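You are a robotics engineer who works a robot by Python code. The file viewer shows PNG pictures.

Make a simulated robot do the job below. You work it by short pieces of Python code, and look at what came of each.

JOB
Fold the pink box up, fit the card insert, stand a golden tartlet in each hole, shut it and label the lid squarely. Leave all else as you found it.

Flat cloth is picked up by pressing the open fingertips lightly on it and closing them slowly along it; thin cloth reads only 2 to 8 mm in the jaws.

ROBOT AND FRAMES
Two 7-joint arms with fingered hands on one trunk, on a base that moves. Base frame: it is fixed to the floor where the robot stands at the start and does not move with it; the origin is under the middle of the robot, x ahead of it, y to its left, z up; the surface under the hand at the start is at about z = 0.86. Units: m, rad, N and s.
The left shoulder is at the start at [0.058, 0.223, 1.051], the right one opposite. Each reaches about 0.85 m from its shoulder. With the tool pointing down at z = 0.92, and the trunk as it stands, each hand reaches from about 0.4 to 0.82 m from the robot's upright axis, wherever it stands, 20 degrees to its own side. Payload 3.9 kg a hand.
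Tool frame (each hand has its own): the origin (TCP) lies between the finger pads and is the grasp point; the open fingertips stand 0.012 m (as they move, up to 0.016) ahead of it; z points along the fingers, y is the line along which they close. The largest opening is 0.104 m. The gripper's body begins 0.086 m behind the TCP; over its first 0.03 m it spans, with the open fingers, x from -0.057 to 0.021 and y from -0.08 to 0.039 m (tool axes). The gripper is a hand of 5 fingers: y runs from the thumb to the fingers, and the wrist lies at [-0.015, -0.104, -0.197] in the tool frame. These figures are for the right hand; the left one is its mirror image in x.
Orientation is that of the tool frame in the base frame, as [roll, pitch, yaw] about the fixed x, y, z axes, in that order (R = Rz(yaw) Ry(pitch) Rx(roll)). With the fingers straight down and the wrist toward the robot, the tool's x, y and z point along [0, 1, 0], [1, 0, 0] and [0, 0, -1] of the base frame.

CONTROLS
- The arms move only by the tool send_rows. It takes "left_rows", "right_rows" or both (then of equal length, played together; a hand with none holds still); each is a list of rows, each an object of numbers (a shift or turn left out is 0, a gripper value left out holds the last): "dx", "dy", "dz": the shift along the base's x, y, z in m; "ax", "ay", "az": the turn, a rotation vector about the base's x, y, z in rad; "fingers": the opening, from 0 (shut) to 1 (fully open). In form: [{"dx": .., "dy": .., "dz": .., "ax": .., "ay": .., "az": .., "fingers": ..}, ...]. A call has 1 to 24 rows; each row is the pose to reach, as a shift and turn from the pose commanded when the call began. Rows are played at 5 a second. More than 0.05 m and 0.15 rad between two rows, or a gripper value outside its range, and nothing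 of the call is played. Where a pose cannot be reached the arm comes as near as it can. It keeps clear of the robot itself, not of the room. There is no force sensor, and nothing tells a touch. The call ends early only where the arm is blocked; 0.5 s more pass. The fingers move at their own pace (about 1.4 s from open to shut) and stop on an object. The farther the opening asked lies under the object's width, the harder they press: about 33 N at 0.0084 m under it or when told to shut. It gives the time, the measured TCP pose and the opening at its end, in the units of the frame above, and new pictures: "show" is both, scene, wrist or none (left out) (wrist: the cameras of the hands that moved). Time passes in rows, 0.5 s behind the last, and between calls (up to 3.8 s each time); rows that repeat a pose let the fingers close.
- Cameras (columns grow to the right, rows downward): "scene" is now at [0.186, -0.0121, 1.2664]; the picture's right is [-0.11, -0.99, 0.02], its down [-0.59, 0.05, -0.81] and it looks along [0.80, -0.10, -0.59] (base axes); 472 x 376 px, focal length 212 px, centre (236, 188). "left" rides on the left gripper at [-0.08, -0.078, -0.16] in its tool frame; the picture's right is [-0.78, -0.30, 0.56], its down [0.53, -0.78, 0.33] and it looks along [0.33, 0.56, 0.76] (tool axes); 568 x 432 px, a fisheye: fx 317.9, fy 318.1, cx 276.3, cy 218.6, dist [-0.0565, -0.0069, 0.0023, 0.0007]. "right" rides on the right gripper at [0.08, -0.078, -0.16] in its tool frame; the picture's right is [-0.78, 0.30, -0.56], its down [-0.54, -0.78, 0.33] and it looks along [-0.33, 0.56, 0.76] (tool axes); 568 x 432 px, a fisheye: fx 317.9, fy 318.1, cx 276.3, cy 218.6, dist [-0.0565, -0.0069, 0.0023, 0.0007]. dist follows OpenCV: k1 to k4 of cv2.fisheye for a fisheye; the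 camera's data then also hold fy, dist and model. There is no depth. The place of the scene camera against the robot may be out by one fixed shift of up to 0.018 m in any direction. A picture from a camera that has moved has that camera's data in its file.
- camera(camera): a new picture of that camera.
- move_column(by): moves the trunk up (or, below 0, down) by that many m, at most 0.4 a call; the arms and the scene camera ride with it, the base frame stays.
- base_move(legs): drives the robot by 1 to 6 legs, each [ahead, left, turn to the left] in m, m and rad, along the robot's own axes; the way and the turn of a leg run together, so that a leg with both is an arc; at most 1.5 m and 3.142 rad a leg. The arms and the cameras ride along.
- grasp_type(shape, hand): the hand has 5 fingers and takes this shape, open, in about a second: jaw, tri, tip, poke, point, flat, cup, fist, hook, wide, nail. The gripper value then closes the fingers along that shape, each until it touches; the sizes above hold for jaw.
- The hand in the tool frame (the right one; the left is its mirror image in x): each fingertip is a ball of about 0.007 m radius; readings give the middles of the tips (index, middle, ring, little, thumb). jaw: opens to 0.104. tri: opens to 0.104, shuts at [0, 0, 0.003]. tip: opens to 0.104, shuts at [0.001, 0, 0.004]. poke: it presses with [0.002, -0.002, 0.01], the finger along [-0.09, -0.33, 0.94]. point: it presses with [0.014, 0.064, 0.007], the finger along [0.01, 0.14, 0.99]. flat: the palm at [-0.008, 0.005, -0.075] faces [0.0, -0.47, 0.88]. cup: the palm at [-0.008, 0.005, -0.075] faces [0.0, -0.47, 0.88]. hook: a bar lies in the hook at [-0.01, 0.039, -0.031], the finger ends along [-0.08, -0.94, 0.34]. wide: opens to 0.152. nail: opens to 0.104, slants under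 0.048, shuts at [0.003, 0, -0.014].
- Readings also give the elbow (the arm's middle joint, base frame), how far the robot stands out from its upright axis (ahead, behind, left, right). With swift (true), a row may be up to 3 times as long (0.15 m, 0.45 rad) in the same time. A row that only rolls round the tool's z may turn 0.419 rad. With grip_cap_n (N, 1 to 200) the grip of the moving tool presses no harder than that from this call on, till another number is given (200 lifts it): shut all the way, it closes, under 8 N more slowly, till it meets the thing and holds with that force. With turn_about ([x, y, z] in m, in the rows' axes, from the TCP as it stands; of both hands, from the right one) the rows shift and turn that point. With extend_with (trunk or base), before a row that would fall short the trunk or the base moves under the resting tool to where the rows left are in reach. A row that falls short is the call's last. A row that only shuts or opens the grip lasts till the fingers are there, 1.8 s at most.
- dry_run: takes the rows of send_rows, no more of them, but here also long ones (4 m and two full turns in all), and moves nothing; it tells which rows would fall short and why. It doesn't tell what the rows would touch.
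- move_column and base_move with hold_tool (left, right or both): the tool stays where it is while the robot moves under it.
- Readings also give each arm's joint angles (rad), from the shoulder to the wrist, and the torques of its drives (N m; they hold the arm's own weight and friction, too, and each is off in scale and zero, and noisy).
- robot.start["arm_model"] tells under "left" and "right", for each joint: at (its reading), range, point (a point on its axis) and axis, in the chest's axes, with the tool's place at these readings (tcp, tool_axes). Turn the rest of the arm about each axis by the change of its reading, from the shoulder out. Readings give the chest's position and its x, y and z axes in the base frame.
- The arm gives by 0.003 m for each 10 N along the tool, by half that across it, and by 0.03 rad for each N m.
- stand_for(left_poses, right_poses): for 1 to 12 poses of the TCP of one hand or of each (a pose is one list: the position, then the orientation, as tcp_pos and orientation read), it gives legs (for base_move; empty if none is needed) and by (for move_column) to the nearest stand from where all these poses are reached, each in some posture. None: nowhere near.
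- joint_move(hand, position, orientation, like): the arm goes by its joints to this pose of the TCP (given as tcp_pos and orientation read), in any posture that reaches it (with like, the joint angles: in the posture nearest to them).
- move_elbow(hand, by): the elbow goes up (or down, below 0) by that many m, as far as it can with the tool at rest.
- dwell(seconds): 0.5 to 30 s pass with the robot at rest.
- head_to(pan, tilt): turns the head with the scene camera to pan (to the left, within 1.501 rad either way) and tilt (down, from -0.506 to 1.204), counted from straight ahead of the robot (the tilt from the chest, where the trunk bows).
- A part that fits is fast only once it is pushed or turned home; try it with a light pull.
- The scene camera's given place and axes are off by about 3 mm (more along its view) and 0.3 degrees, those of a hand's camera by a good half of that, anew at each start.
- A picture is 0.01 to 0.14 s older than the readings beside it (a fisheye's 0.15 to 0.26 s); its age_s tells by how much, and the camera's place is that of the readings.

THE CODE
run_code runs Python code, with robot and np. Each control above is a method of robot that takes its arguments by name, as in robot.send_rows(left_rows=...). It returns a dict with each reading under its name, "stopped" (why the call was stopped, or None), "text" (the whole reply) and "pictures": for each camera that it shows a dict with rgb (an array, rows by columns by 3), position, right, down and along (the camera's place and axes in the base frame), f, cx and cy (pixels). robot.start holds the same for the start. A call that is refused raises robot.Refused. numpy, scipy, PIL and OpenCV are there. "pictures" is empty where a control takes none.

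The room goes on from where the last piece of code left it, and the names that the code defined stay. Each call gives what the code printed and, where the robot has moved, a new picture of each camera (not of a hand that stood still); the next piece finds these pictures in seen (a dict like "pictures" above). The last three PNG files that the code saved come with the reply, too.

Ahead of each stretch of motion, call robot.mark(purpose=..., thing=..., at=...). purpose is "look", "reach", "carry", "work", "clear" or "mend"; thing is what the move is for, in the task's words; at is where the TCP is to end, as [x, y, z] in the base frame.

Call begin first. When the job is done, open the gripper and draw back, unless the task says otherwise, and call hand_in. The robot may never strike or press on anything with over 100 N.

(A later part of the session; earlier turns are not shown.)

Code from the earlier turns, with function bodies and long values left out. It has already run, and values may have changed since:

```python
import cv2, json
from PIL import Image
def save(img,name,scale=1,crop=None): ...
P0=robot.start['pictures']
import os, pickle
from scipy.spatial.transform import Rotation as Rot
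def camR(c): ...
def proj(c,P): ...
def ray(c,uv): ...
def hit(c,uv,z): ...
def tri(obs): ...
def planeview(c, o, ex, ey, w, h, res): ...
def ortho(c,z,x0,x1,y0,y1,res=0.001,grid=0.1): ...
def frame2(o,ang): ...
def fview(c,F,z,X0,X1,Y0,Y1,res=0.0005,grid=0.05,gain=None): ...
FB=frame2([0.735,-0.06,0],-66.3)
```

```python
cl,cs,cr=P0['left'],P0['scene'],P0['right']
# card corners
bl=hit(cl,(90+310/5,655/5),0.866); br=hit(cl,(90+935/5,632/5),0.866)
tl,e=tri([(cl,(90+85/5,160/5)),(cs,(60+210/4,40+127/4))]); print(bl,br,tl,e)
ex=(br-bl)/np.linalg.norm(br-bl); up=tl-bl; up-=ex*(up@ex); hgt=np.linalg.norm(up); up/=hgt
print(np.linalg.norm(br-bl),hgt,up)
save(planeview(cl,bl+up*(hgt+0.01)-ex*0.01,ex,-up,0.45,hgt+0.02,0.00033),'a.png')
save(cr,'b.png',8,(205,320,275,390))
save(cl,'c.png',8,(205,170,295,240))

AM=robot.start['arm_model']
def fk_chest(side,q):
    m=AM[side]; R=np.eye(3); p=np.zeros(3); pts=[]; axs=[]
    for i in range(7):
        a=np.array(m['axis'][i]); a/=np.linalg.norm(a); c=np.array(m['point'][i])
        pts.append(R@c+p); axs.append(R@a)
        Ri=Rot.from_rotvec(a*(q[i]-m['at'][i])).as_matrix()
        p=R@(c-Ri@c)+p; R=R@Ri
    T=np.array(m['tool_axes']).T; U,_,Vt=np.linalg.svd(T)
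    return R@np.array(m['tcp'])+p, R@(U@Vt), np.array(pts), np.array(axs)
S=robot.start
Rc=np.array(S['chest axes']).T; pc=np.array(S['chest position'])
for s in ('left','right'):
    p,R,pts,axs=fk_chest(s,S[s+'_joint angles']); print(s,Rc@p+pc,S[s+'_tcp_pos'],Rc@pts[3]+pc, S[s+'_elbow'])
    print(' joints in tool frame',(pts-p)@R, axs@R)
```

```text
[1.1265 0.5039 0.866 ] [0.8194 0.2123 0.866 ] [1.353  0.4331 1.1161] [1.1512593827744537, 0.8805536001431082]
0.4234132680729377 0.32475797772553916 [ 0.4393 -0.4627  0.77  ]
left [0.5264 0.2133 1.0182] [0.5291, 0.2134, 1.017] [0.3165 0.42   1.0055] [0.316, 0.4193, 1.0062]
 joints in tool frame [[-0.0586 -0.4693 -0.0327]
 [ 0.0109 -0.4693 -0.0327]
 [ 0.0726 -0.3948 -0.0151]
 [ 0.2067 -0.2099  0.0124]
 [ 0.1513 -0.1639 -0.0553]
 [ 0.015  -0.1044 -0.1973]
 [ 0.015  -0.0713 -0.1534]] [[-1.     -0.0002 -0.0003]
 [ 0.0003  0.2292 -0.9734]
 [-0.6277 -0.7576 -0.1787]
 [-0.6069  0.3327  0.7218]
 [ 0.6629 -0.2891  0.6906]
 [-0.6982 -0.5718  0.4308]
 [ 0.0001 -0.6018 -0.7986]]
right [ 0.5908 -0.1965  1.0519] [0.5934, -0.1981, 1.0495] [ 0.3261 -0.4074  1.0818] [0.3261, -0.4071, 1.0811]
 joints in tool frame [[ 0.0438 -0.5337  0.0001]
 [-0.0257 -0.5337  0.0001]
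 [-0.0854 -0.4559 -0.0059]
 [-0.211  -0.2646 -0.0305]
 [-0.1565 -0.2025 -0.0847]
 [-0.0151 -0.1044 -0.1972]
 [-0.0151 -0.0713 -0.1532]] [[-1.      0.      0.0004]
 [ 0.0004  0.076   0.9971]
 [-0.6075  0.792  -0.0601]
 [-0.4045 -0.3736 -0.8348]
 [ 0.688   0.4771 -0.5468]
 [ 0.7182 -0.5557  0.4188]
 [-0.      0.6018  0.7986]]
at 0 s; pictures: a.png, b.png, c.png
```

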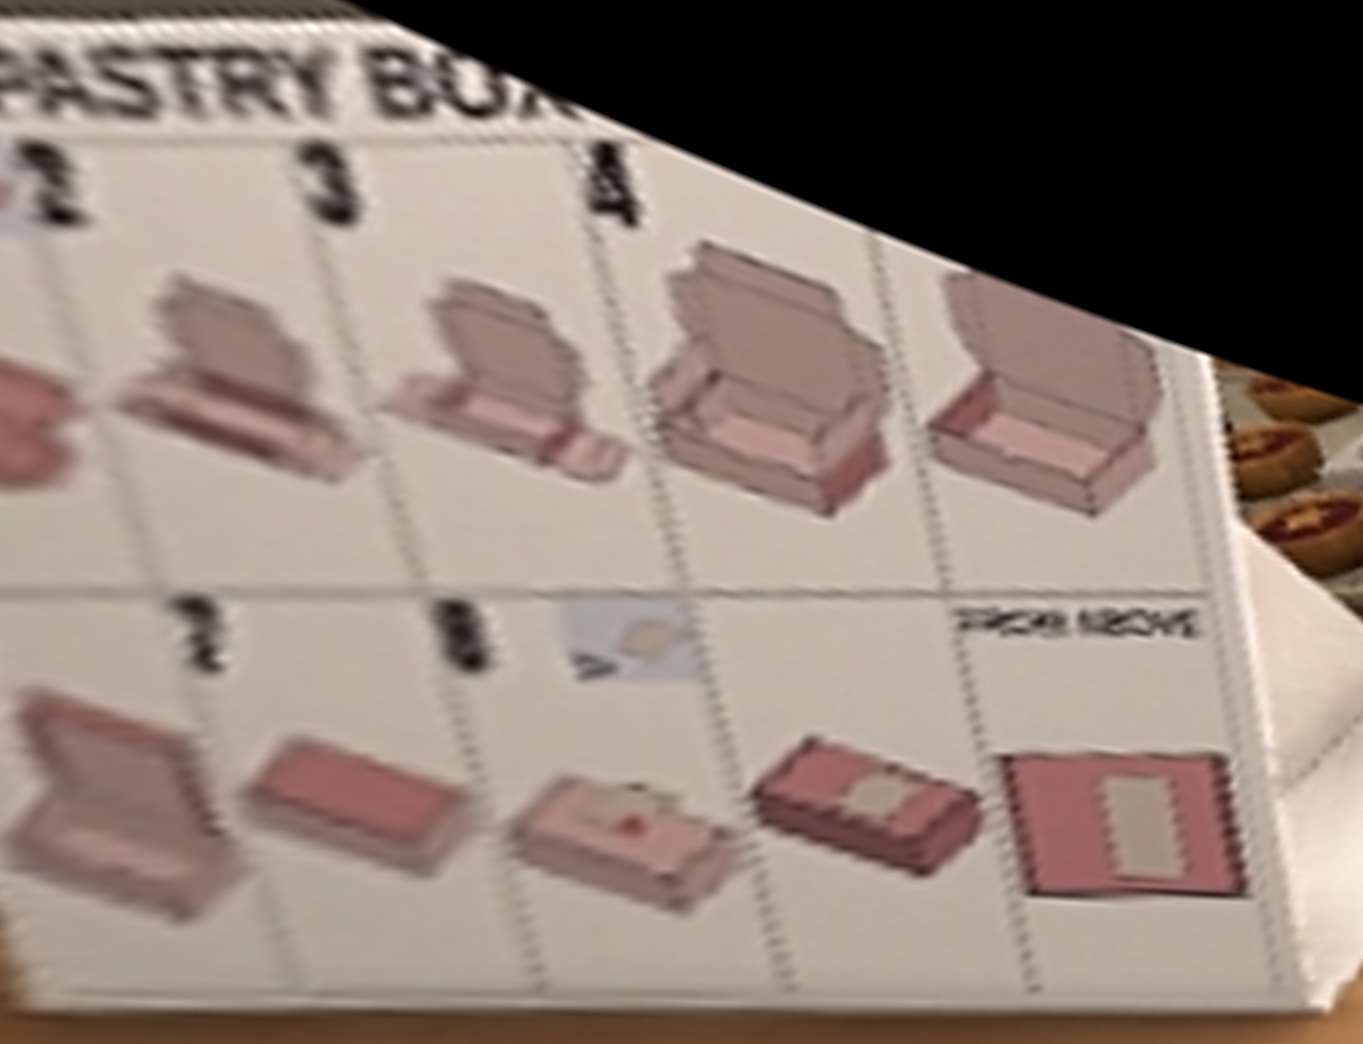

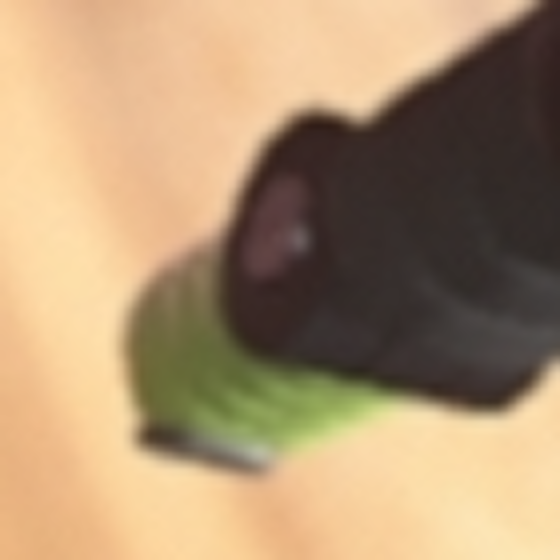

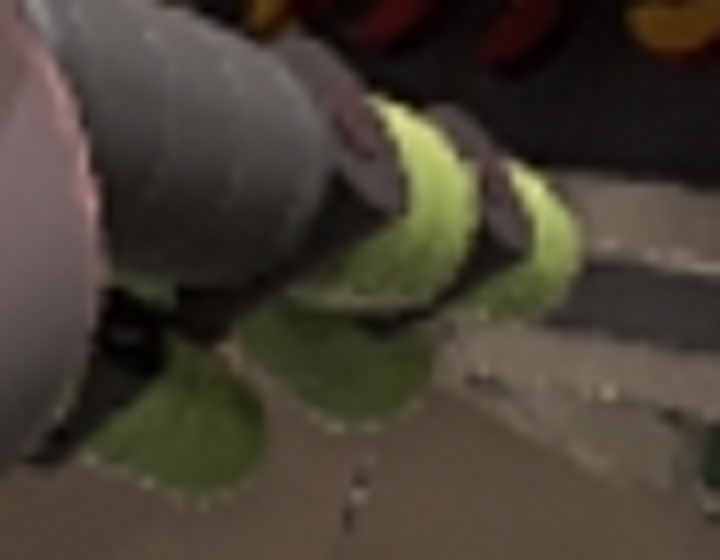

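```python
import time
LOG=[]; PICS=[]
def keep(r,tag=''):
    global S
    S=r; LOG.append((tag,{k:v for k,v in r.items() if k not in('pictures','text')}))
    for k,c in r.get('pictures',{}).items(): PICS.append((tag,k,c,LOG[-1][1]))
    if r.get('stopped'): print('STOPPED',tag,r['stopped'])
    return r
def leg_to(x,y,h):
    x0,y0,h0=S['robot x, y, heading']; th=h-h0
    d=np.array([[np.cos(h0),np.sin(h0)],[-np.sin(h0),np.cos(h0)]])@np.array([x-x0,y-y0])
    if abs(th)>1e-4:
        V=np.array([[np.sin(th),-(1-np.cos(th))],[1-np.cos(th),np.sin(th)]])/th
        d=np.linalg.solve(V,d)
    return [float(d[0]),float(d[1]),float(th)]
# counter edge from the hand cameras
z=0.866
e1=hit(cr,(275/2.5,1075/2.5),z); e2=hit(cr,(75/2.5,330/2.5),z); e3=hit(cr,(108/2.5,30/2.5),z)
r1=hit(cr,(665/2.5,1075/2.5),z); r2=hit(cr,(945/2.5,865/2.5),z)
print(e1,e2,e3,r1,r2, np.degrees(np.arctan2(*(e3-e1)[1::-1])),np.degrees(np.arctan2(*(r2-r1)[1::-1])))
robot.mark(purpose='reach',thing='pink box',at=[0.73,-0.03,1.17])
r=keep(robot.move_column(by=0.15),'col'); print(r['text'])
lg=leg_to(0.203,0.175,np.radians(-43.3)); print(lg)
r=keep(robot.base_move(legs=[lg]),'base1'); print(r['text'])
```

```text
[ 0.4216 -0.1758  0.866 ] [0.6642 0.0834 0.866 ] [0.8499 0.2878 0.866 ] [ 0.4886 -0.3571  0.866 ] [ 0.669  -0.5271  0.866 ] 47.266471304006515 -43.29395218731833
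t: 2.4
left_tcp_pos: [0.5309, 0.2122, 1.166]
left_orientation: [-3.141, 0.002, 1.571]
left_width: 0.1038
left_shape: jaw
left_fingertips: [[-0.0062, 0.0575, 0.0033], [0.0108, 0.0588, 0.0034], [0.0279, 0.0602, -0.0002], [0.0433, 0.0575, -0.0187], [0.0005, -0.0591, 0.0027]]
left_joint angles: [1.306, 0.564, -0.602, 1.742, 0.834, -1.937, 0.648]
left_joint torques: [16.1, 1.59, 5.58, 2.04, -0.41, 0.49, 0.03]
left_elbow: [0.2898, 0.3906, 1.1437]
right_tcp_pos: [0.5945, -0.1986, 1.1977]
right_orientation: [-3.136, 0.0, 1.57]
right_width: 0.1036
right_shape: jaw
right_fingertips: [[0.0059, 0.0569, 0.0029], [-0.0114, 0.059, 0.0037], [-0.0285, 0.0591, 0.0002], [-0.0436, 0.0567, -0.0191], [-0.0004, -0.0594, 0.0014]]
right_joint angles: [1.773, 0.616, -1.244, 1.393, -1.943, 1.552, -2.424]
right_joint torques: [19.79, -1.12, 7.24, -0.75, -0.34, -0.56, 0.01]
right_elbow: [0.2905, -0.3982, 1.2656]
trunk travel left (down, up): [-0.325, 0.066]
robot x, y, heading: [0.0006, 0.0, 0.003]
stands out: [0.671, 0.353, 0.468, 0.474]
chest position: [-0.0216, 0.0005, 1.2071]
chest axes: [[0.9998, 0.0, -0.0212], [0.0, 1.0, 0.0], [0.0212, 0.0, 0.9998]]
head pan, tilt: [-0.113, 0.459]
[0.1269366422183965, 0.24292669511607518, -0.7587275661135446]
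t: 5.0
left_tcp_pos: [0.7273, -0.0359, 1.1684]
left_orientation: [3.138, 0.0, 0.814]
left_width: 0.1038
left_shape: jaw
left_fingertips: [[-0.0062, 0.0575, 0.0033], [0.0108, 0.0588, 0.0034], [0.0279, 0.0602, -0.0002], [0.0433, 0.0575, -0.0187], [0.0005, -0.0591, 0.0027]]
left_joint angles: [1.307, 0.564, -0.6, 1.745, 0.836, -1.941, 0.649]
left_joint torques: [14.99, 2.49, 4.61, 1.65, -0.64, 0.68, -0.05]
left_elbow: [0.6745, 0.2572, 1.1438]
right_tcp_pos: [0.4924, -0.3771, 1.1995]
right_orientation: [-3.138, -0.003, 0.815]
right_width: 0.1036
right_shape: jaw
right_fingertips: [[0.0059, 0.0569, 0.0029], [-0.0114, 0.059, 0.0037], [-0.0285, 0.0591, 0.0002], [-0.0436, 0.0567, -0.0191], [-0.0004, -0.0594, 0.0014]]
right_joint angles: [1.777, 0.618, -1.244, 1.393, -1.943, 1.553, -2.423]
right_joint torques: [18.58, -1.83, 6.32, -1.37, -0.48, -0.71, -0.02]
right_elbow: [0.1331, -0.3118, 1.2678]
trunk travel left (down, up): [-0.322, 0.069]
robot x, y, heading: [0.199, 0.1739, -0.751]
stands out: [0.669, 0.353, 0.467, 0.475]
chest position: [0.1801, 0.1881, 1.2071]
chest axes: [[0.7273, -0.686, -0.02], [0.6862, 0.7274, 0.0011], [0.0138, -0.0145, 0.9998]]
head pan, tilt: [-0.113, 0.459]
at 5 s; pictures: scene, right, left
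```

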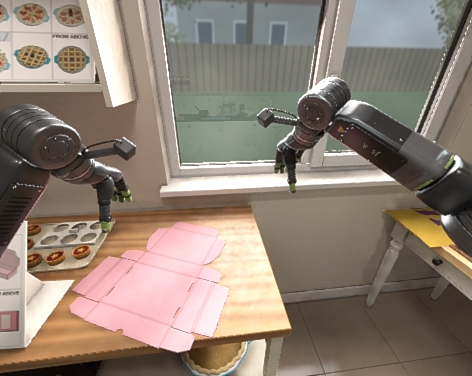

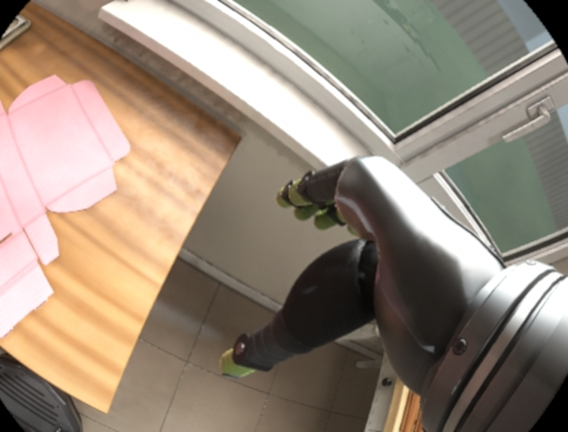

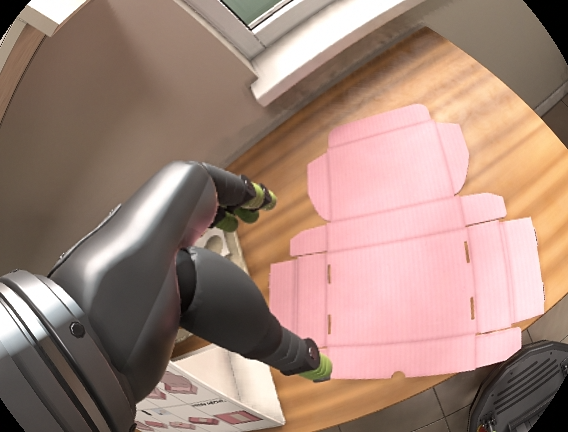

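```python
P1=dict(seen)
robot.mark(purpose='look',thing='pink box',at=list(S['left_tcp_pos']))
r=keep(robot.head_to(pan=0.1,tilt=0.85),'head1')
P1['scene2']=r['pictures']['scene']
c=P1['right']
cA=hit(c,(107,412),0.866); cB=hit(c,(241,138),0.866); print(cA,cB,np.linalg.norm(cB-cA),np.degrees(np.arctan2(*(cB-cA)[1::-1])))
FW=frame2([cA[0],cA[1],0],-43.0)
for n,k in zip('abc',['scene2','left','right']):
    save(fview(P1[k],FW,0.866,-0.1,0.7,-0.1,1.0,res=0.0008,grid=0.1),n+'.png')
```

```text
[ 0.3625 -0.2413  0.866 ] [ 0.7945 -0.648   0.866 ] 0.5932516598192228 -43.27253769089374
at 6 s; pictures: scene, a.png, b.png, c.png
```

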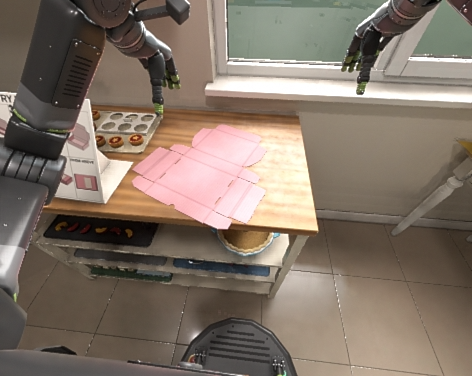

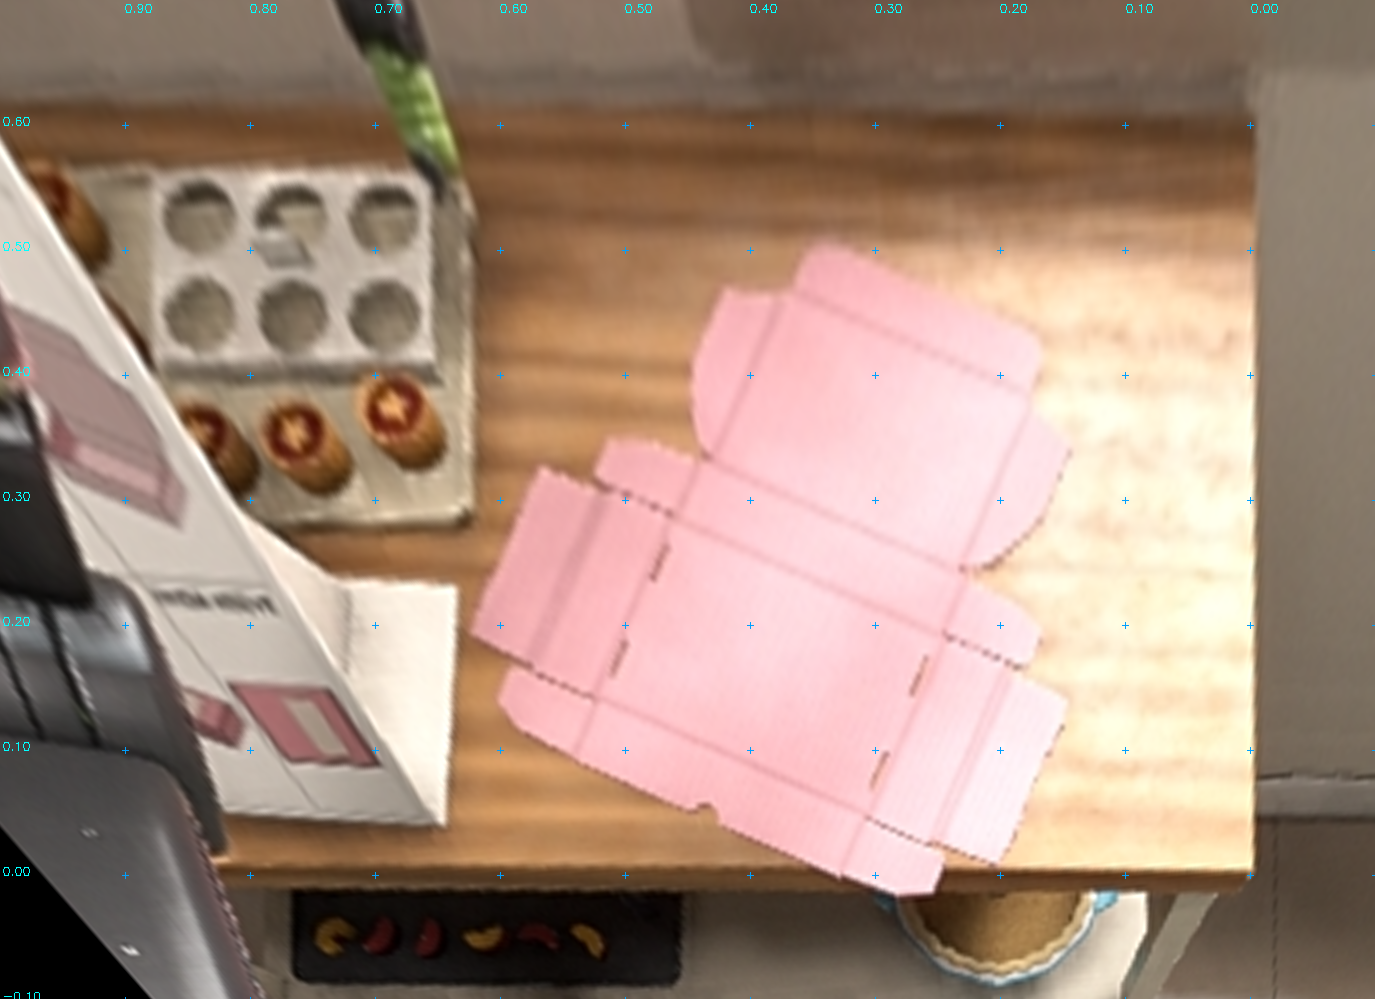

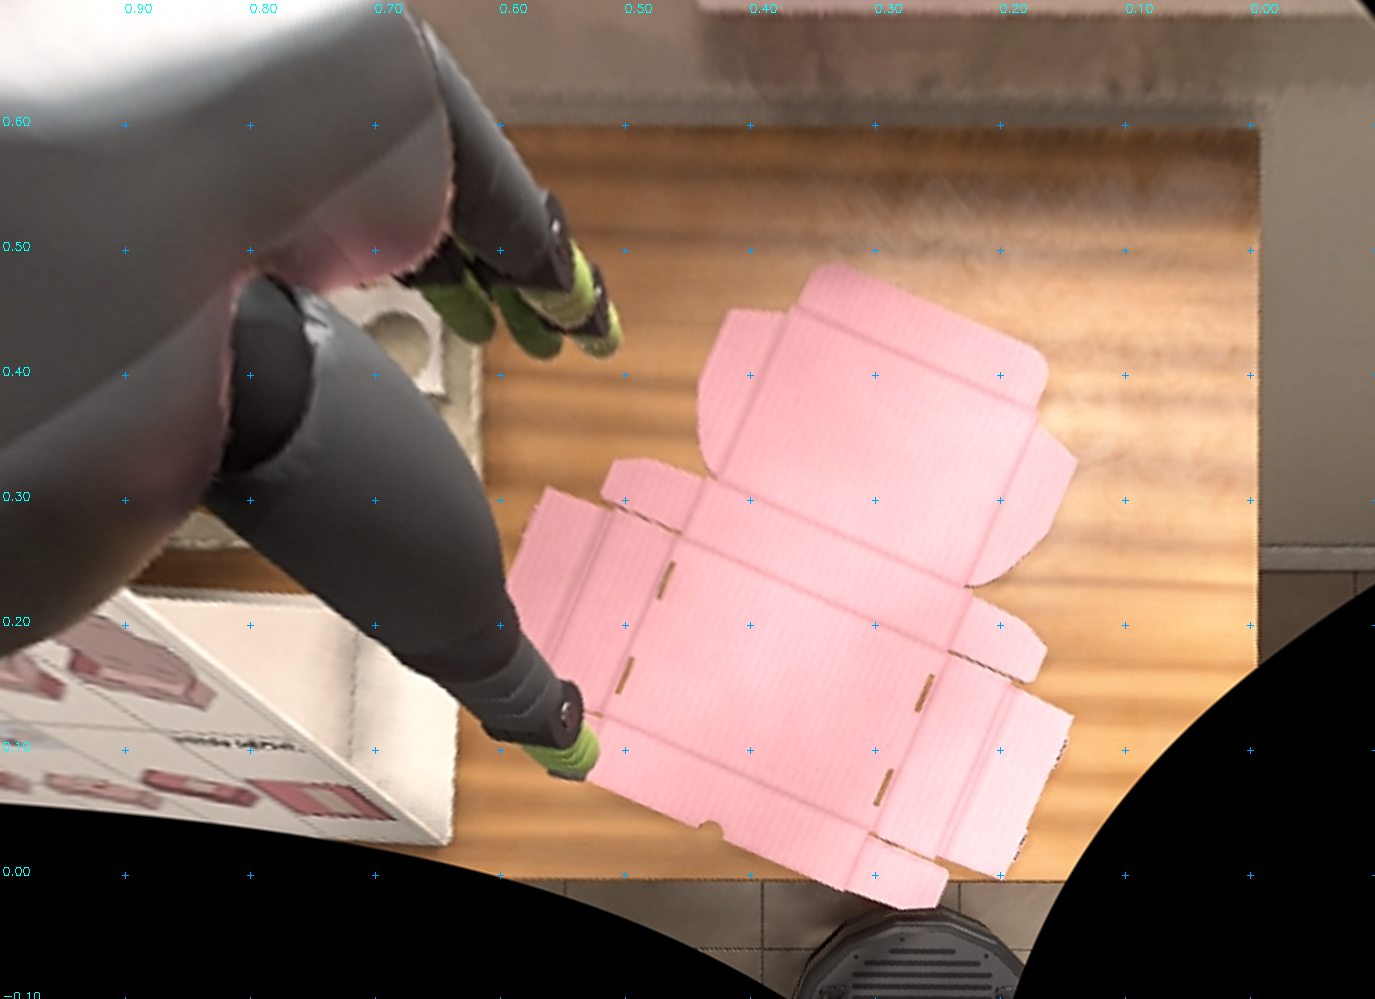

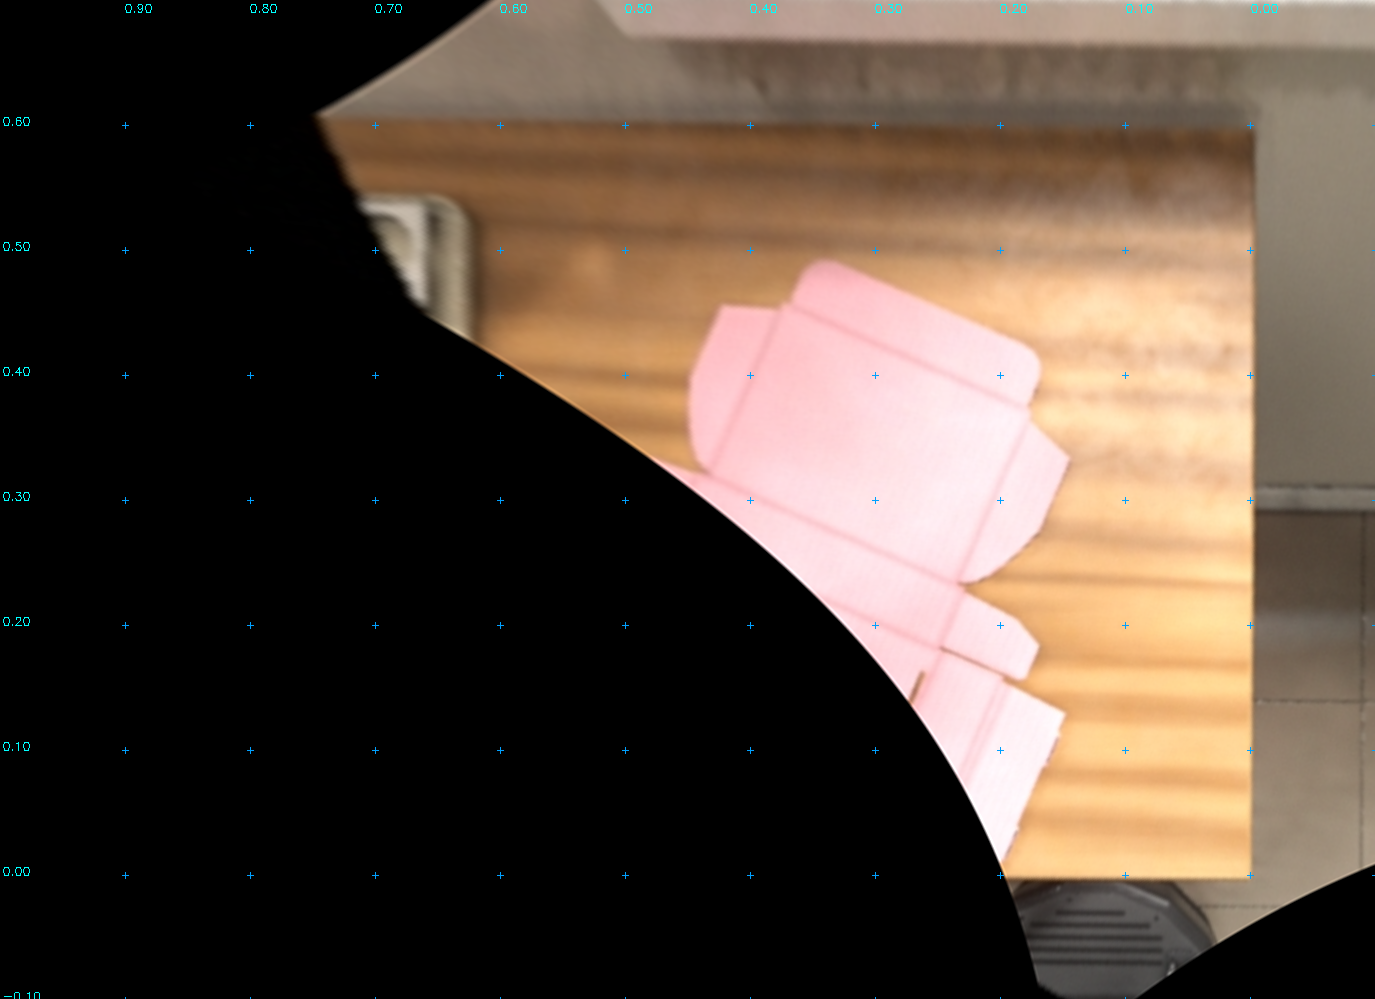

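```python
from scipy.optimize import least_squares
def f2w(F,z,X1,Y1,res,px):
    o,ex,ey=F; return np.array([o[0],o[1],z])+(X1-px[1]*res)*ex+(Y1-px[0]*res)*ey
OBS=[]
def add(c,cam,stand,F,z,X1,Y1,res,d):
    for k,px in d.items(): OBS.append((c,cam,stand,k,proj(c,f2w(F,z,X1,Y1,res,px))))
add(P0['left'],'left',0,FB,0.87,0.38,0.3,0.0005,dict(sLB=(386,676),sLF=(386,838),sRB=(830,678),sRF=(830,839),iLB=(156,614),iLF=(157,898),notch=(609,994)))
add(P0['right'],'right',0,FB,0.87,0.38,0.3,0.0005,dict(sLB=(377,673),sLF=(376,834),sRB=(821,674),sRF=(820,835),iLB=(145,611),iLF=(143,892),iRB=(1053,615),iRF=(1053,895),notch=(597,990),dL=(302,241)))
add(P0['scene'],'scene',0,FB,0.87,0.38,0.3,0.0005,dict(sLB=(376,655),sLF=(375,818),sRB=(826,657),sRF=(827,820),iLB=(136,590),iLF=(138,877),iRB=(1062,598),iRF=(1064,883),notch=(601,977)))
add(P1['scene2'],'scene',1,FW,0.866,0.7,1.0,0.0008,dict(sLB=(659,563),sLF=(619,659),sRB=(919,676),sRF=(879,770),iLB=(541,465),iLF=(471,634),iRB=(1067,701),iRF=(997,863),dL=(724,287),dR=(1071,452),cA=(1254,871)))
add(P1['left'],'left',1,FW,0.866,0.7,1.0,0.0008,dict(sLB=(666,581),sLF=(625,676),sRB=(925,693),sRF=(883,787),iLB=(546,486),iRB=(1073,715),iRF=(1002,880),dL=(729,308),dR=(1077,461),cB=(1260,128)))
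add(P1['right'],'right',1,FW,0.866,0.7,1.0,0.0008,dict(dL=(722,305),dR=(1069,459),iRB=(1065,713),cA=(1251,879),cB=(1255,129)))
def adj(c,p):
    # p: shift (camera axes), rotation (camera axes)
    R=camR(c); R2=Rot.from_rotvec(p[3:6]).as_matrix()@R
    d=dict(c); d['position']=np.asarray(c['position'])+R.T@p[:3]; d['right'],d['down'],d['along']=R2
    return d
names=sorted({o[3] for o in OBS})
init={k:np.mean([hit(o[0],o[4],0.866)[:2] for o in OBS if o[3]==k],0) for k in names}
def res(x):
    z=x[0]; cp={'left':x[1:7],'right':x[7:13],'scene':x[13:19]}; od=x[19:22]; pts=x[22:].reshape(-1,2)
    out=[]
    for c,cam,st,k,uv in OBS:
        p=np.r_[pts[names.index(k)],z-(0.002 if k[0]=='c' else 0)]
        if st==0:
            p=Rot.from_rotvec([0,0,od[2]]).apply(p)+np.r_[od[:2],0]
        out+=list((proj(adj(c,cp[cam]),p)-uv)/0.4)
    out+=list(cp['left']/np.r_[[0.0015]*3,[0.003]*3])+list(cp['right']/np.r_[[0.0015]*3,[0.003]*3])+list(cp['scene']/np.r_[[0.01]*3,[0.005]*3])+list(od/np.r_[0.003,0.003,0.004])
    return np.array(out)
x0=np.r_[0.866,np.zeros(21),np.ravel([init[k] for k in names])]
so=least_squares(res,x0,x_scale=0.01); x=so.x
cov=np.linalg.inv(so.jac.T@so.jac)
print('z',x[0],np.sqrt(cov[0,0]),'rms',np.sqrt(np.mean(so.fun**2))); print(x[1:7],x[7:13],x[13:19],x[19:22],sep='\n')
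PT={k:x[22:].reshape(-1,2)[i] for i,k in enumerate(names)}
cen=np.mean([PT[k] for k in('sLB','sLF','sRB','sRF')],0); d=PT['iLB']-PT['iRB']+PT['iLF']-PT['iRF']; ang=np.degrees(np.arctan2(d[1],d[0]))-90
print(cen,ang, PT['cA'],PT['cB'],np.linalg.norm(PT['cA']-PT['cB']),np.degrees(np.arctan2(*(PT['cB']-PT['cA'])[::-1])))
CAL={'left':x[1:7],'right':x[7:13],'scene':x[13:19]}
FB=frame2([*cen,0],ang)
save(fview(adj(P1['left'],CAL['left']),FB,x[0],-0.15,0.35,-0.26,0.26,res=0.0004,gain=(100,1.6)),'a.png')
```

```text
z 0.8593666298382269 0.0018265221370852552 rms 1.0804049845817987
[-0.0035  0.0001  0.0033 -0.0014  0.0038 -0.0102]
[-0.0012  0.0041  0.0009  0.0006 -0.0035 -0.0054]
[-0.0108  0.0037 -0.006   0.0077 -0.0075 -0.0025]
[-0.0028 -0.0008  0.0019]
[ 0.7432 -0.0645] -67.01753184419708 [ 0.3568 -0.239 ] [ 0.7977 -0.6592] 0.6091058803352707 -43.625361831254395
at 6 s; pictures: a.png
```

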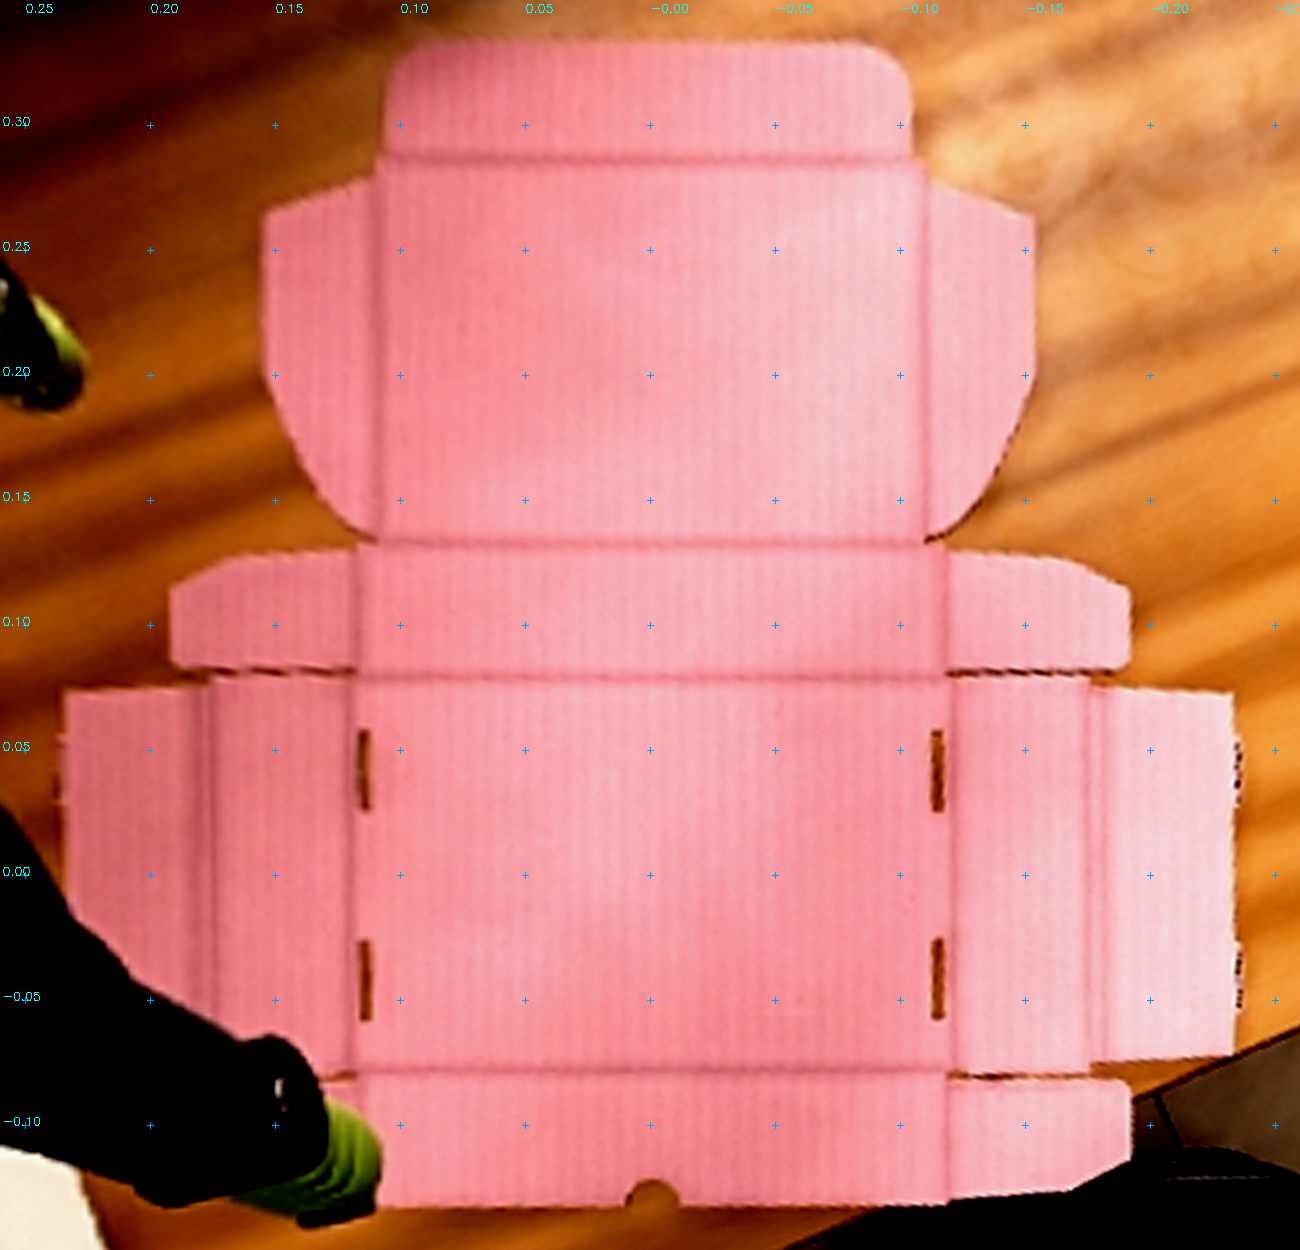

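```python
WA=np.radians(-43.2); WO=np.array([0.3568,-0.239,0.0]); RW=Rot.from_rotvec([0,0,WA]).as_matrix()
FW=frame2(WO,np.degrees(WA)); ZT=0.859
def toW(p): return (np.asarray(p,float)-WO)@RW
def toB(p): return np.asarray(p,float)@RW.T+WO
def camW(c,name):
    d=adj(c,CAL[name]); d['position']=toW(d['position'])
    for k in('right','down','along'): d[k]=RW.T@d[k]
    return d
F0=frame2([0,0,0],0)
def meas(side,s=None):
    s=s or S
    return toW(s[side+'_tcp_pos']), RW.T@Rot.from_euler('xyz',s[side+'_orientation']).as_matrix()
def tips(side,s=None):
    s=s or S; p,R=meas(side,s); return p+np.array(s[side+'_fingertips'])@R.T
def rv(v,deg): v=np.array(v,float); return Rot.from_rotvec(v/np.linalg.norm(v)*np.radians(deg)).as_matrix()
RD=np.array([[0,1,0],[1,0,0],[0,0,-1]],float).T
def ori(yaw=0,pitch=0,roll=0):
    # fingers down, tool y at heading yaw; pitch>0 swings the fingertips toward tool y (wrist sinks); roll about the heading
    return rv([0,0,1],yaw)@rv([1,0,0],roll)@rv([0,1,0],-pitch)@RD
def Ryz(y,z):
    z=np.array(z,float); z/=np.linalg.norm(z); y=np.array(y,float); y-=z*(y@z); y/=np.linalg.norm(y); return np.array([np.cross(y,z),y,z]).T
def chestW(shift=(0,0,0)):
    return toW(S['chest position'])+np.array(shift), RW.T@np.array(S['chest axes']).T
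def fkW(side,q,shift=(0,0,0)):
    pc,Rc=chestW(shift); p,R,pts,axs=fk_chest(side,q); return Rc@p+pc,Rc@R,pts@Rc.T+pc,axs@Rc.T
def ik(side,p,R,q0,shift=(0,0,0),it=60):
    lim=np.array(AM[side]['range']); q=np.array(q0,float)
    for i in range(it):
        pp,RR,pts,axs=fkW(side,q,shift)
        e=np.r_[p-pp,0.3*Rot.from_matrix(R@RR.T).as_rotvec()]
        J=np.vstack([np.cross(axs,pp-pts).T,0.3*axs.T])
        m=0.35; g=np.maximum(lim[:,0]+m-q,0)-np.maximum(q-lim[:,1]+m,0)
        Ji=J.T@np.linalg.inv(J@J.T+1e-4*np.eye(6))
        dq=Ji@e+(np.eye(7)-Ji@J)@g*0.3
        dq*=min(1,0.25/(np.abs(dq).max()+1e-9)); q=np.clip(q+dq,lim[:,0],lim[:,1])
        if np.linalg.norm(e)<2e-4 and np.abs(dq).max()<3e-3: break
    return q,np.linalg.norm(e),np.min(np.minimum(q-lim[:,0],lim[:,1]-q)),pts
def interp(a,b,t):
    return a[0]+(b[0]-a[0])*t, Rot.from_rotvec(Rot.from_matrix(b[1]@a[1].T).as_rotvec()*t).as_matrix()@a[1]
def ikpath(side,poses,shift=(0,0,0),q0=None,start=None):
    q=np.array(q0 if q0 is not None else S[side+'_joint angles']); cur=start or fkW(side,q,shift)[:2]
    for P in poses:
        worst=0; mm=9
        for t in np.linspace(0,1,9)[1:]:
            q,e,m,pts=ik(side,*interp(cur,P,t),q,shift); worst=max(worst,e); mm=min(mm,m)
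        cur=P; print(side,'err %.3f margin %.2f'%(worst,mm),'q',q.round(2),'elbow',pts[3].round(2),'wrist',pts[5].round(2))
    return q
CMD={s:[*meas(s),1.0] for s in('left','right')}
def sync(side): CMD[side][0],CMD[side][1]=meas(side)
def wp(p,R=None,f=None,v=0.045,w=0.14,n=None): return dict(p=np.array(p,float),R=R,f=f,v=v,w=w,n=n)
def expand(side,wps):
    cur=list(CMD[side]); out=[]
    for w in wps:
        R=cur[1] if w['R'] is None else w['R']; f=cur[2] if w['f'] is None else w['f']
        d=np.linalg.norm(w['p']-cur[0]); a=Rot.from_matrix(R@cur[1].T).magnitude()
        n=int(max(1,np.ceil(d/w['v']-1e-6),np.ceil(a/w['w']-1e-6),w['n'] or 1))
        for i in range(1,n+1):
            p,RR=interp(cur,(w['p'],R),i/n); out.append((p,RR,cur[2]+(f-cur[2])*i/n))
        cur=[w['p'],R,f]
    return out
def mkrows(side,seq):
    p0,R0,_=CMD[side]; rows=[]
    for p,R,f in seq:
        d=RW@(p-p0); a=RW@Rot.from_matrix(R@R0.T).as_rotvec()
        rows.append(dict(dx=float(d[0]),dy=float(d[1]),dz=float(d[2]),ax=float(a[0]),ay=float(a[1]),az=float(a[2]),fingers=float(np.clip(f,0,1))))
    return rows
def report(sides=('left','right')):
    for s in sides:
        p,R=meas(s); print(s,'tcp',p,'meas-cmd mm',((p-CMD[s][0])*1000).round(1),'rot deg',np.degrees(Rot.from_matrix(R@CMD[s][1].T).as_rotvec()).round(1),'w',S[s+'_width'],'q',S[s+'_joint angles'],'elbow',toW(S[s+'_elbow']).round(2))
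        print('   tips',tips(s).round(4).tolist())
def go(left=None,right=None,tag='',show='none',rep=True,**kw):
    seqs={s:expand(s,w) for s,w in(('left',left),('right',right)) if w}
    n=max(len(v) for v in seqs.values())
    for s in seqs: seqs[s]+= [seqs[s][-1]]*(n-len(seqs[s]))
    k=int(np.ceil(n/24)); m=int(np.ceil(n/k))
    for i in range(0,n,m):
        args={s+'_rows':mkrows(s,seqs[s][i:i+m]) for s in seqs}
        r=keep(robot.send_rows(**args,show=show,**kw),tag)
        for s in seqs: CMD[s]=list(seqs[s][i:i+m][-1])
        if r.get('stopped'):
            print(r['text'][:600]); report(seqs.keys())
            for s in seqs: sync(s)
            raise RuntimeError('stopped')
    if rep: print(tag,'rows',n,'t',S['t']); report(seqs.keys())
    return r
def dry(left=None,right=None):
    args={}
    for s,w in(('left',left),('right',right)):
        if w: args[s+'_rows']=mkrows(s,[(x[0],x[1],CMD[s][2]) for x in expand(s,[dict(k,v=9,w=1.0,n=1) for k in w])])
    r=robot.dry_run(**args); print(r['text'][:700]); return r
def mark(purpose,thing,p): robot.mark(purpose=purpose,thing=thing,at=[float(v) for v in toB(p)])
def snap(name):
    r=robot.camera(camera=name); c=r['pictures'][name]; PICS.append(('snap',name,c,LOG[-1][1])); return camW(c,name)
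BOX=[toW([*cen,0])[:2],ang-np.degrees(WA)]
def bx(X,Y,Z=0,box=None):
    b=box or BOX; return np.r_[b[0],ZT]+rv([0,0,1],b[1])@np.array([X,Y,Z],float)
print(BOX,chestW()[0],toW([*S['robot x, y, heading'][:2],0])); report()
B2=[np.array([0.088,0.09]),0]
ikpath('left',[(bx(-0.015,0.05,0.1),ori(-90+BOX[1])),(bx(-0.015,0.05,0.01),ori(-90+BOX[1])),(bx(-0.015,0.05,0.01,B2),ori(-90))])
TIP=np.array([0.014,0.063,0.0])
for sh in [(0,0,0),(-0.1,0,0)]:
    print(sh)
    for yaw in (0,30,45):
        R=ori(yaw,65); ikpath('right',[(np.array([-0.03,0.03,0.85])-R@TIP,R)],sh)
    for yaw,pitch in((90,90),(70,90),(90,75)):
        R=ori(yaw,pitch); ikpath('right',[(np.array([0.21,-0.015,0.85])-R@TIP,R)],sh)
dry(left=[wp(bx(-0.015,0.05,0.1),ori(-90+BOX[1])),wp(bx(-0.015,0.05,0.01)),wp(bx(-0.015,0.05,0.01,B2),ori(-90))])
```

```text
[array([0.1622, 0.3917]), np.float64(-23.817531844197077)] [-0.4199  0.1931  1.2081] [-0.3977  0.1931  0.    ]
left tcp [0.1321 0.4014 1.1673] meas-cmd mm [0. 0. 0.] rot deg [0. 0. 0.] w 0.1038 q [1.307, 0.564, -0.6, 1.742, 0.836, -1.941, 0.648] elbow [-0.11  0.58  1.14]
   tips [[0.1896, 0.3951, 1.164], [0.1909, 0.4121, 1.1639], [0.1924, 0.4292, 1.1674], [0.1897, 0.4446, 1.1859], [0.073, 0.4021, 1.1646]]
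right tcp [ 0.195 -0.007  1.199] meas-cmd mm [0. 0. 0.] rot deg [0. 0. 0.] w 0.1036 q [1.775, 0.616, -1.244, 1.391, -1.943, 1.552, -2.424] elbow [-0.11 -0.21  1.26]
   tips [[0.2519, -0.0012, 1.1958], [0.254, -0.0185, 1.195], [0.2541, -0.0356, 1.1984], [0.2518, -0.0507, 1.2177], [0.1356, -0.0073, 1.1979]]
left err 0.000 margin 0.25 q [ 1.44  0.43 -1.31  0.5   1.95 -1.76 -1.87] elbow [-0.08  0.53  1.17] wrist [0.22 0.53 1.16]
left err 0.002 margin 0.12 q [ 1.35  0.26 -1.44  0.15  2.02 -1.69 -2.12] elbow [-0.07  0.48  1.13] wrist [0.22 0.53 1.07]
left err 0.000 margin 0.48 q [ 1.31  0.3  -1.59  1.33  1.73 -0.87 -0.69] elbow [-0.08  0.49  1.12] wrist [0.09 0.24 1.07]
(0, 0, 0)
right err 0.364 margin 0.00 q [ 1.22 -0.27 -2.57  2.07 -2.86  2.01  0.11] elbow [-0.1   0.07  1.08] wrist [-0.33  0.18  0.92]
right err 0.008 margin 0.00 q [-0.35  0.64 -0.42  1.63 -2.84 -0.75 -3.  ] elbow [-0.46 -0.22  0.95] wrist [-0.23 -0.12  0.78]
right err 0.000 margin 0.07 q [-0.03  0.88 -0.83  1.5  -2.72 -0.93 -2.93] elbow [-0.38 -0.27  0.99] wrist [-0.19 -0.17  0.78]
right err 0.637 margin 0.00 q [ 0.69  0.12  0.89  0.28 -1.18  1.97 -2.91] elbow [-0.16 -0.11  0.98] wrist [ 0.04 -0.17  0.76]
right err 0.132 margin 0.07 q [ 0.82  0.29 -1.84  0.1  -2.18 -1.81 -2.3 ] elbow [-0.16 -0.14  1.  ] wrist [ 0.05 -0.18  0.78]
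right err 0.647 margin 0.00 q [ 0.83  0.29  0.57  0.07 -1.32  2.01 -3.  ] elbow [-0.16 -0.11  0.98] wrist [ 0.06 -0.22  0.81]
(-0.1, 0, 0)
right err 0.217 margin 0.00 q [ 1.3  -0.07 -2.57  1.72 -2.86  2.01 -0.03] elbow [-0.18  0.    1.1 ] wrist [-0.28  0.17  0.87]
right err 0.000 margin 0.02 q [-0.01  0.63 -0.58  1.43 -2.75 -0.7  -2.99] elbow [-0.47 -0.21  0.94] wrist [-0.23 -0.12  0.78]
right err 0.000 margin 0.17 q [ 0.35  0.8  -1.08  1.23 -2.63 -0.95 -2.83] elbow [-0.4  -0.25  0.98] wrist [-0.19 -0.17  0.78]
right err 0.646 margin 0.00 q [ 0.83  0.21  0.81  0.05 -1.14  2.01 -3.  ] elbow [-0.26 -0.08  0.98] wrist [-0.03 -0.17  0.79]
right err 0.717 margin 0.00 q [ 0.75  0.13  0.9   0.28 -1.17  1.94 -2.91] elbow [-0.25 -0.12  1.  ] wrist [-0.04 -0.18  0.79]
right err 0.670 margin 0.00 q [ 0.78  0.19  0.61  0.34 -1.22  1.96 -2.92] elbow [-0.23 -0.12  1.02] wrist [-0.01 -0.21  0.83]
every row is in reach
left fingertips at the last pose, as now bent (base frame): [[0.462, -0.223, 0.867], [0.474, -0.236, 0.866], [0.486, -0.248, 0.87], [0.499, -0.256, 0.889], [0.547, -0.142, 0.868]]
at 6 s; pictures: scene
```

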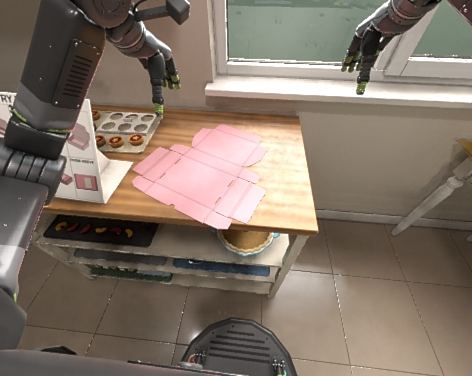

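```python
def profile(c,side,s=None,x=0.0,res=0.00025,yr=(-0.1,0.11),zr=(-0.13,0.03)):
    p,R=meas(side,s); s=s or S
    im=planeview(c,p+R@np.array([x,yr[0],zr[0]]),R[:,1],R[:,2],yr[1]-yr[0],zr[1]-zr[0],res).copy()
    for y in np.arange(-0.1,0.111,0.02):
        for z in np.arange(-0.12,0.031,0.02):
            cv2.drawMarker(im,(int(round((y-yr[0])/res)),int(round((z-zr[0])/res))),(0,255,255),cv2.MARKER_CROSS,7,1)
        cv2.putText(im,'%.2f'%y,(int((y-yr[0])/res),12),0,0.4,(255,255,0),1)
    for z in np.arange(-0.12,0.031,0.02): cv2.putText(im,'%.2f'%z,(0,int((z-zr[0])/res)),0,0.4,(255,255,0),1)
    for t in s[side+'_fingertips']:
        uv=proj(c,p+R@np.array(t)); d=ray(c,uv); o=(c['position']-p)@R; d=d@R; q=o+d*(x-o[0])/d[0]
        cv2.circle(im,(int((q[1]-yr[0])/res),int((q[2]-zr[0])/res)),3,(255,0,0),-1)
    return im
save(profile(camW(P1['right'],'right'),'right',LOG[1][1],x=0.003),'a.png',1.4)
save(profile(camW(P1['left'],'left'),'left',LOG[1][1],x=-0.003),'b.png',1.4)
save(P0['scene'],'c.png',7,(260,40,400,190))
```

```text
at 6 s; pictures: a.png, b.png, c.png
```

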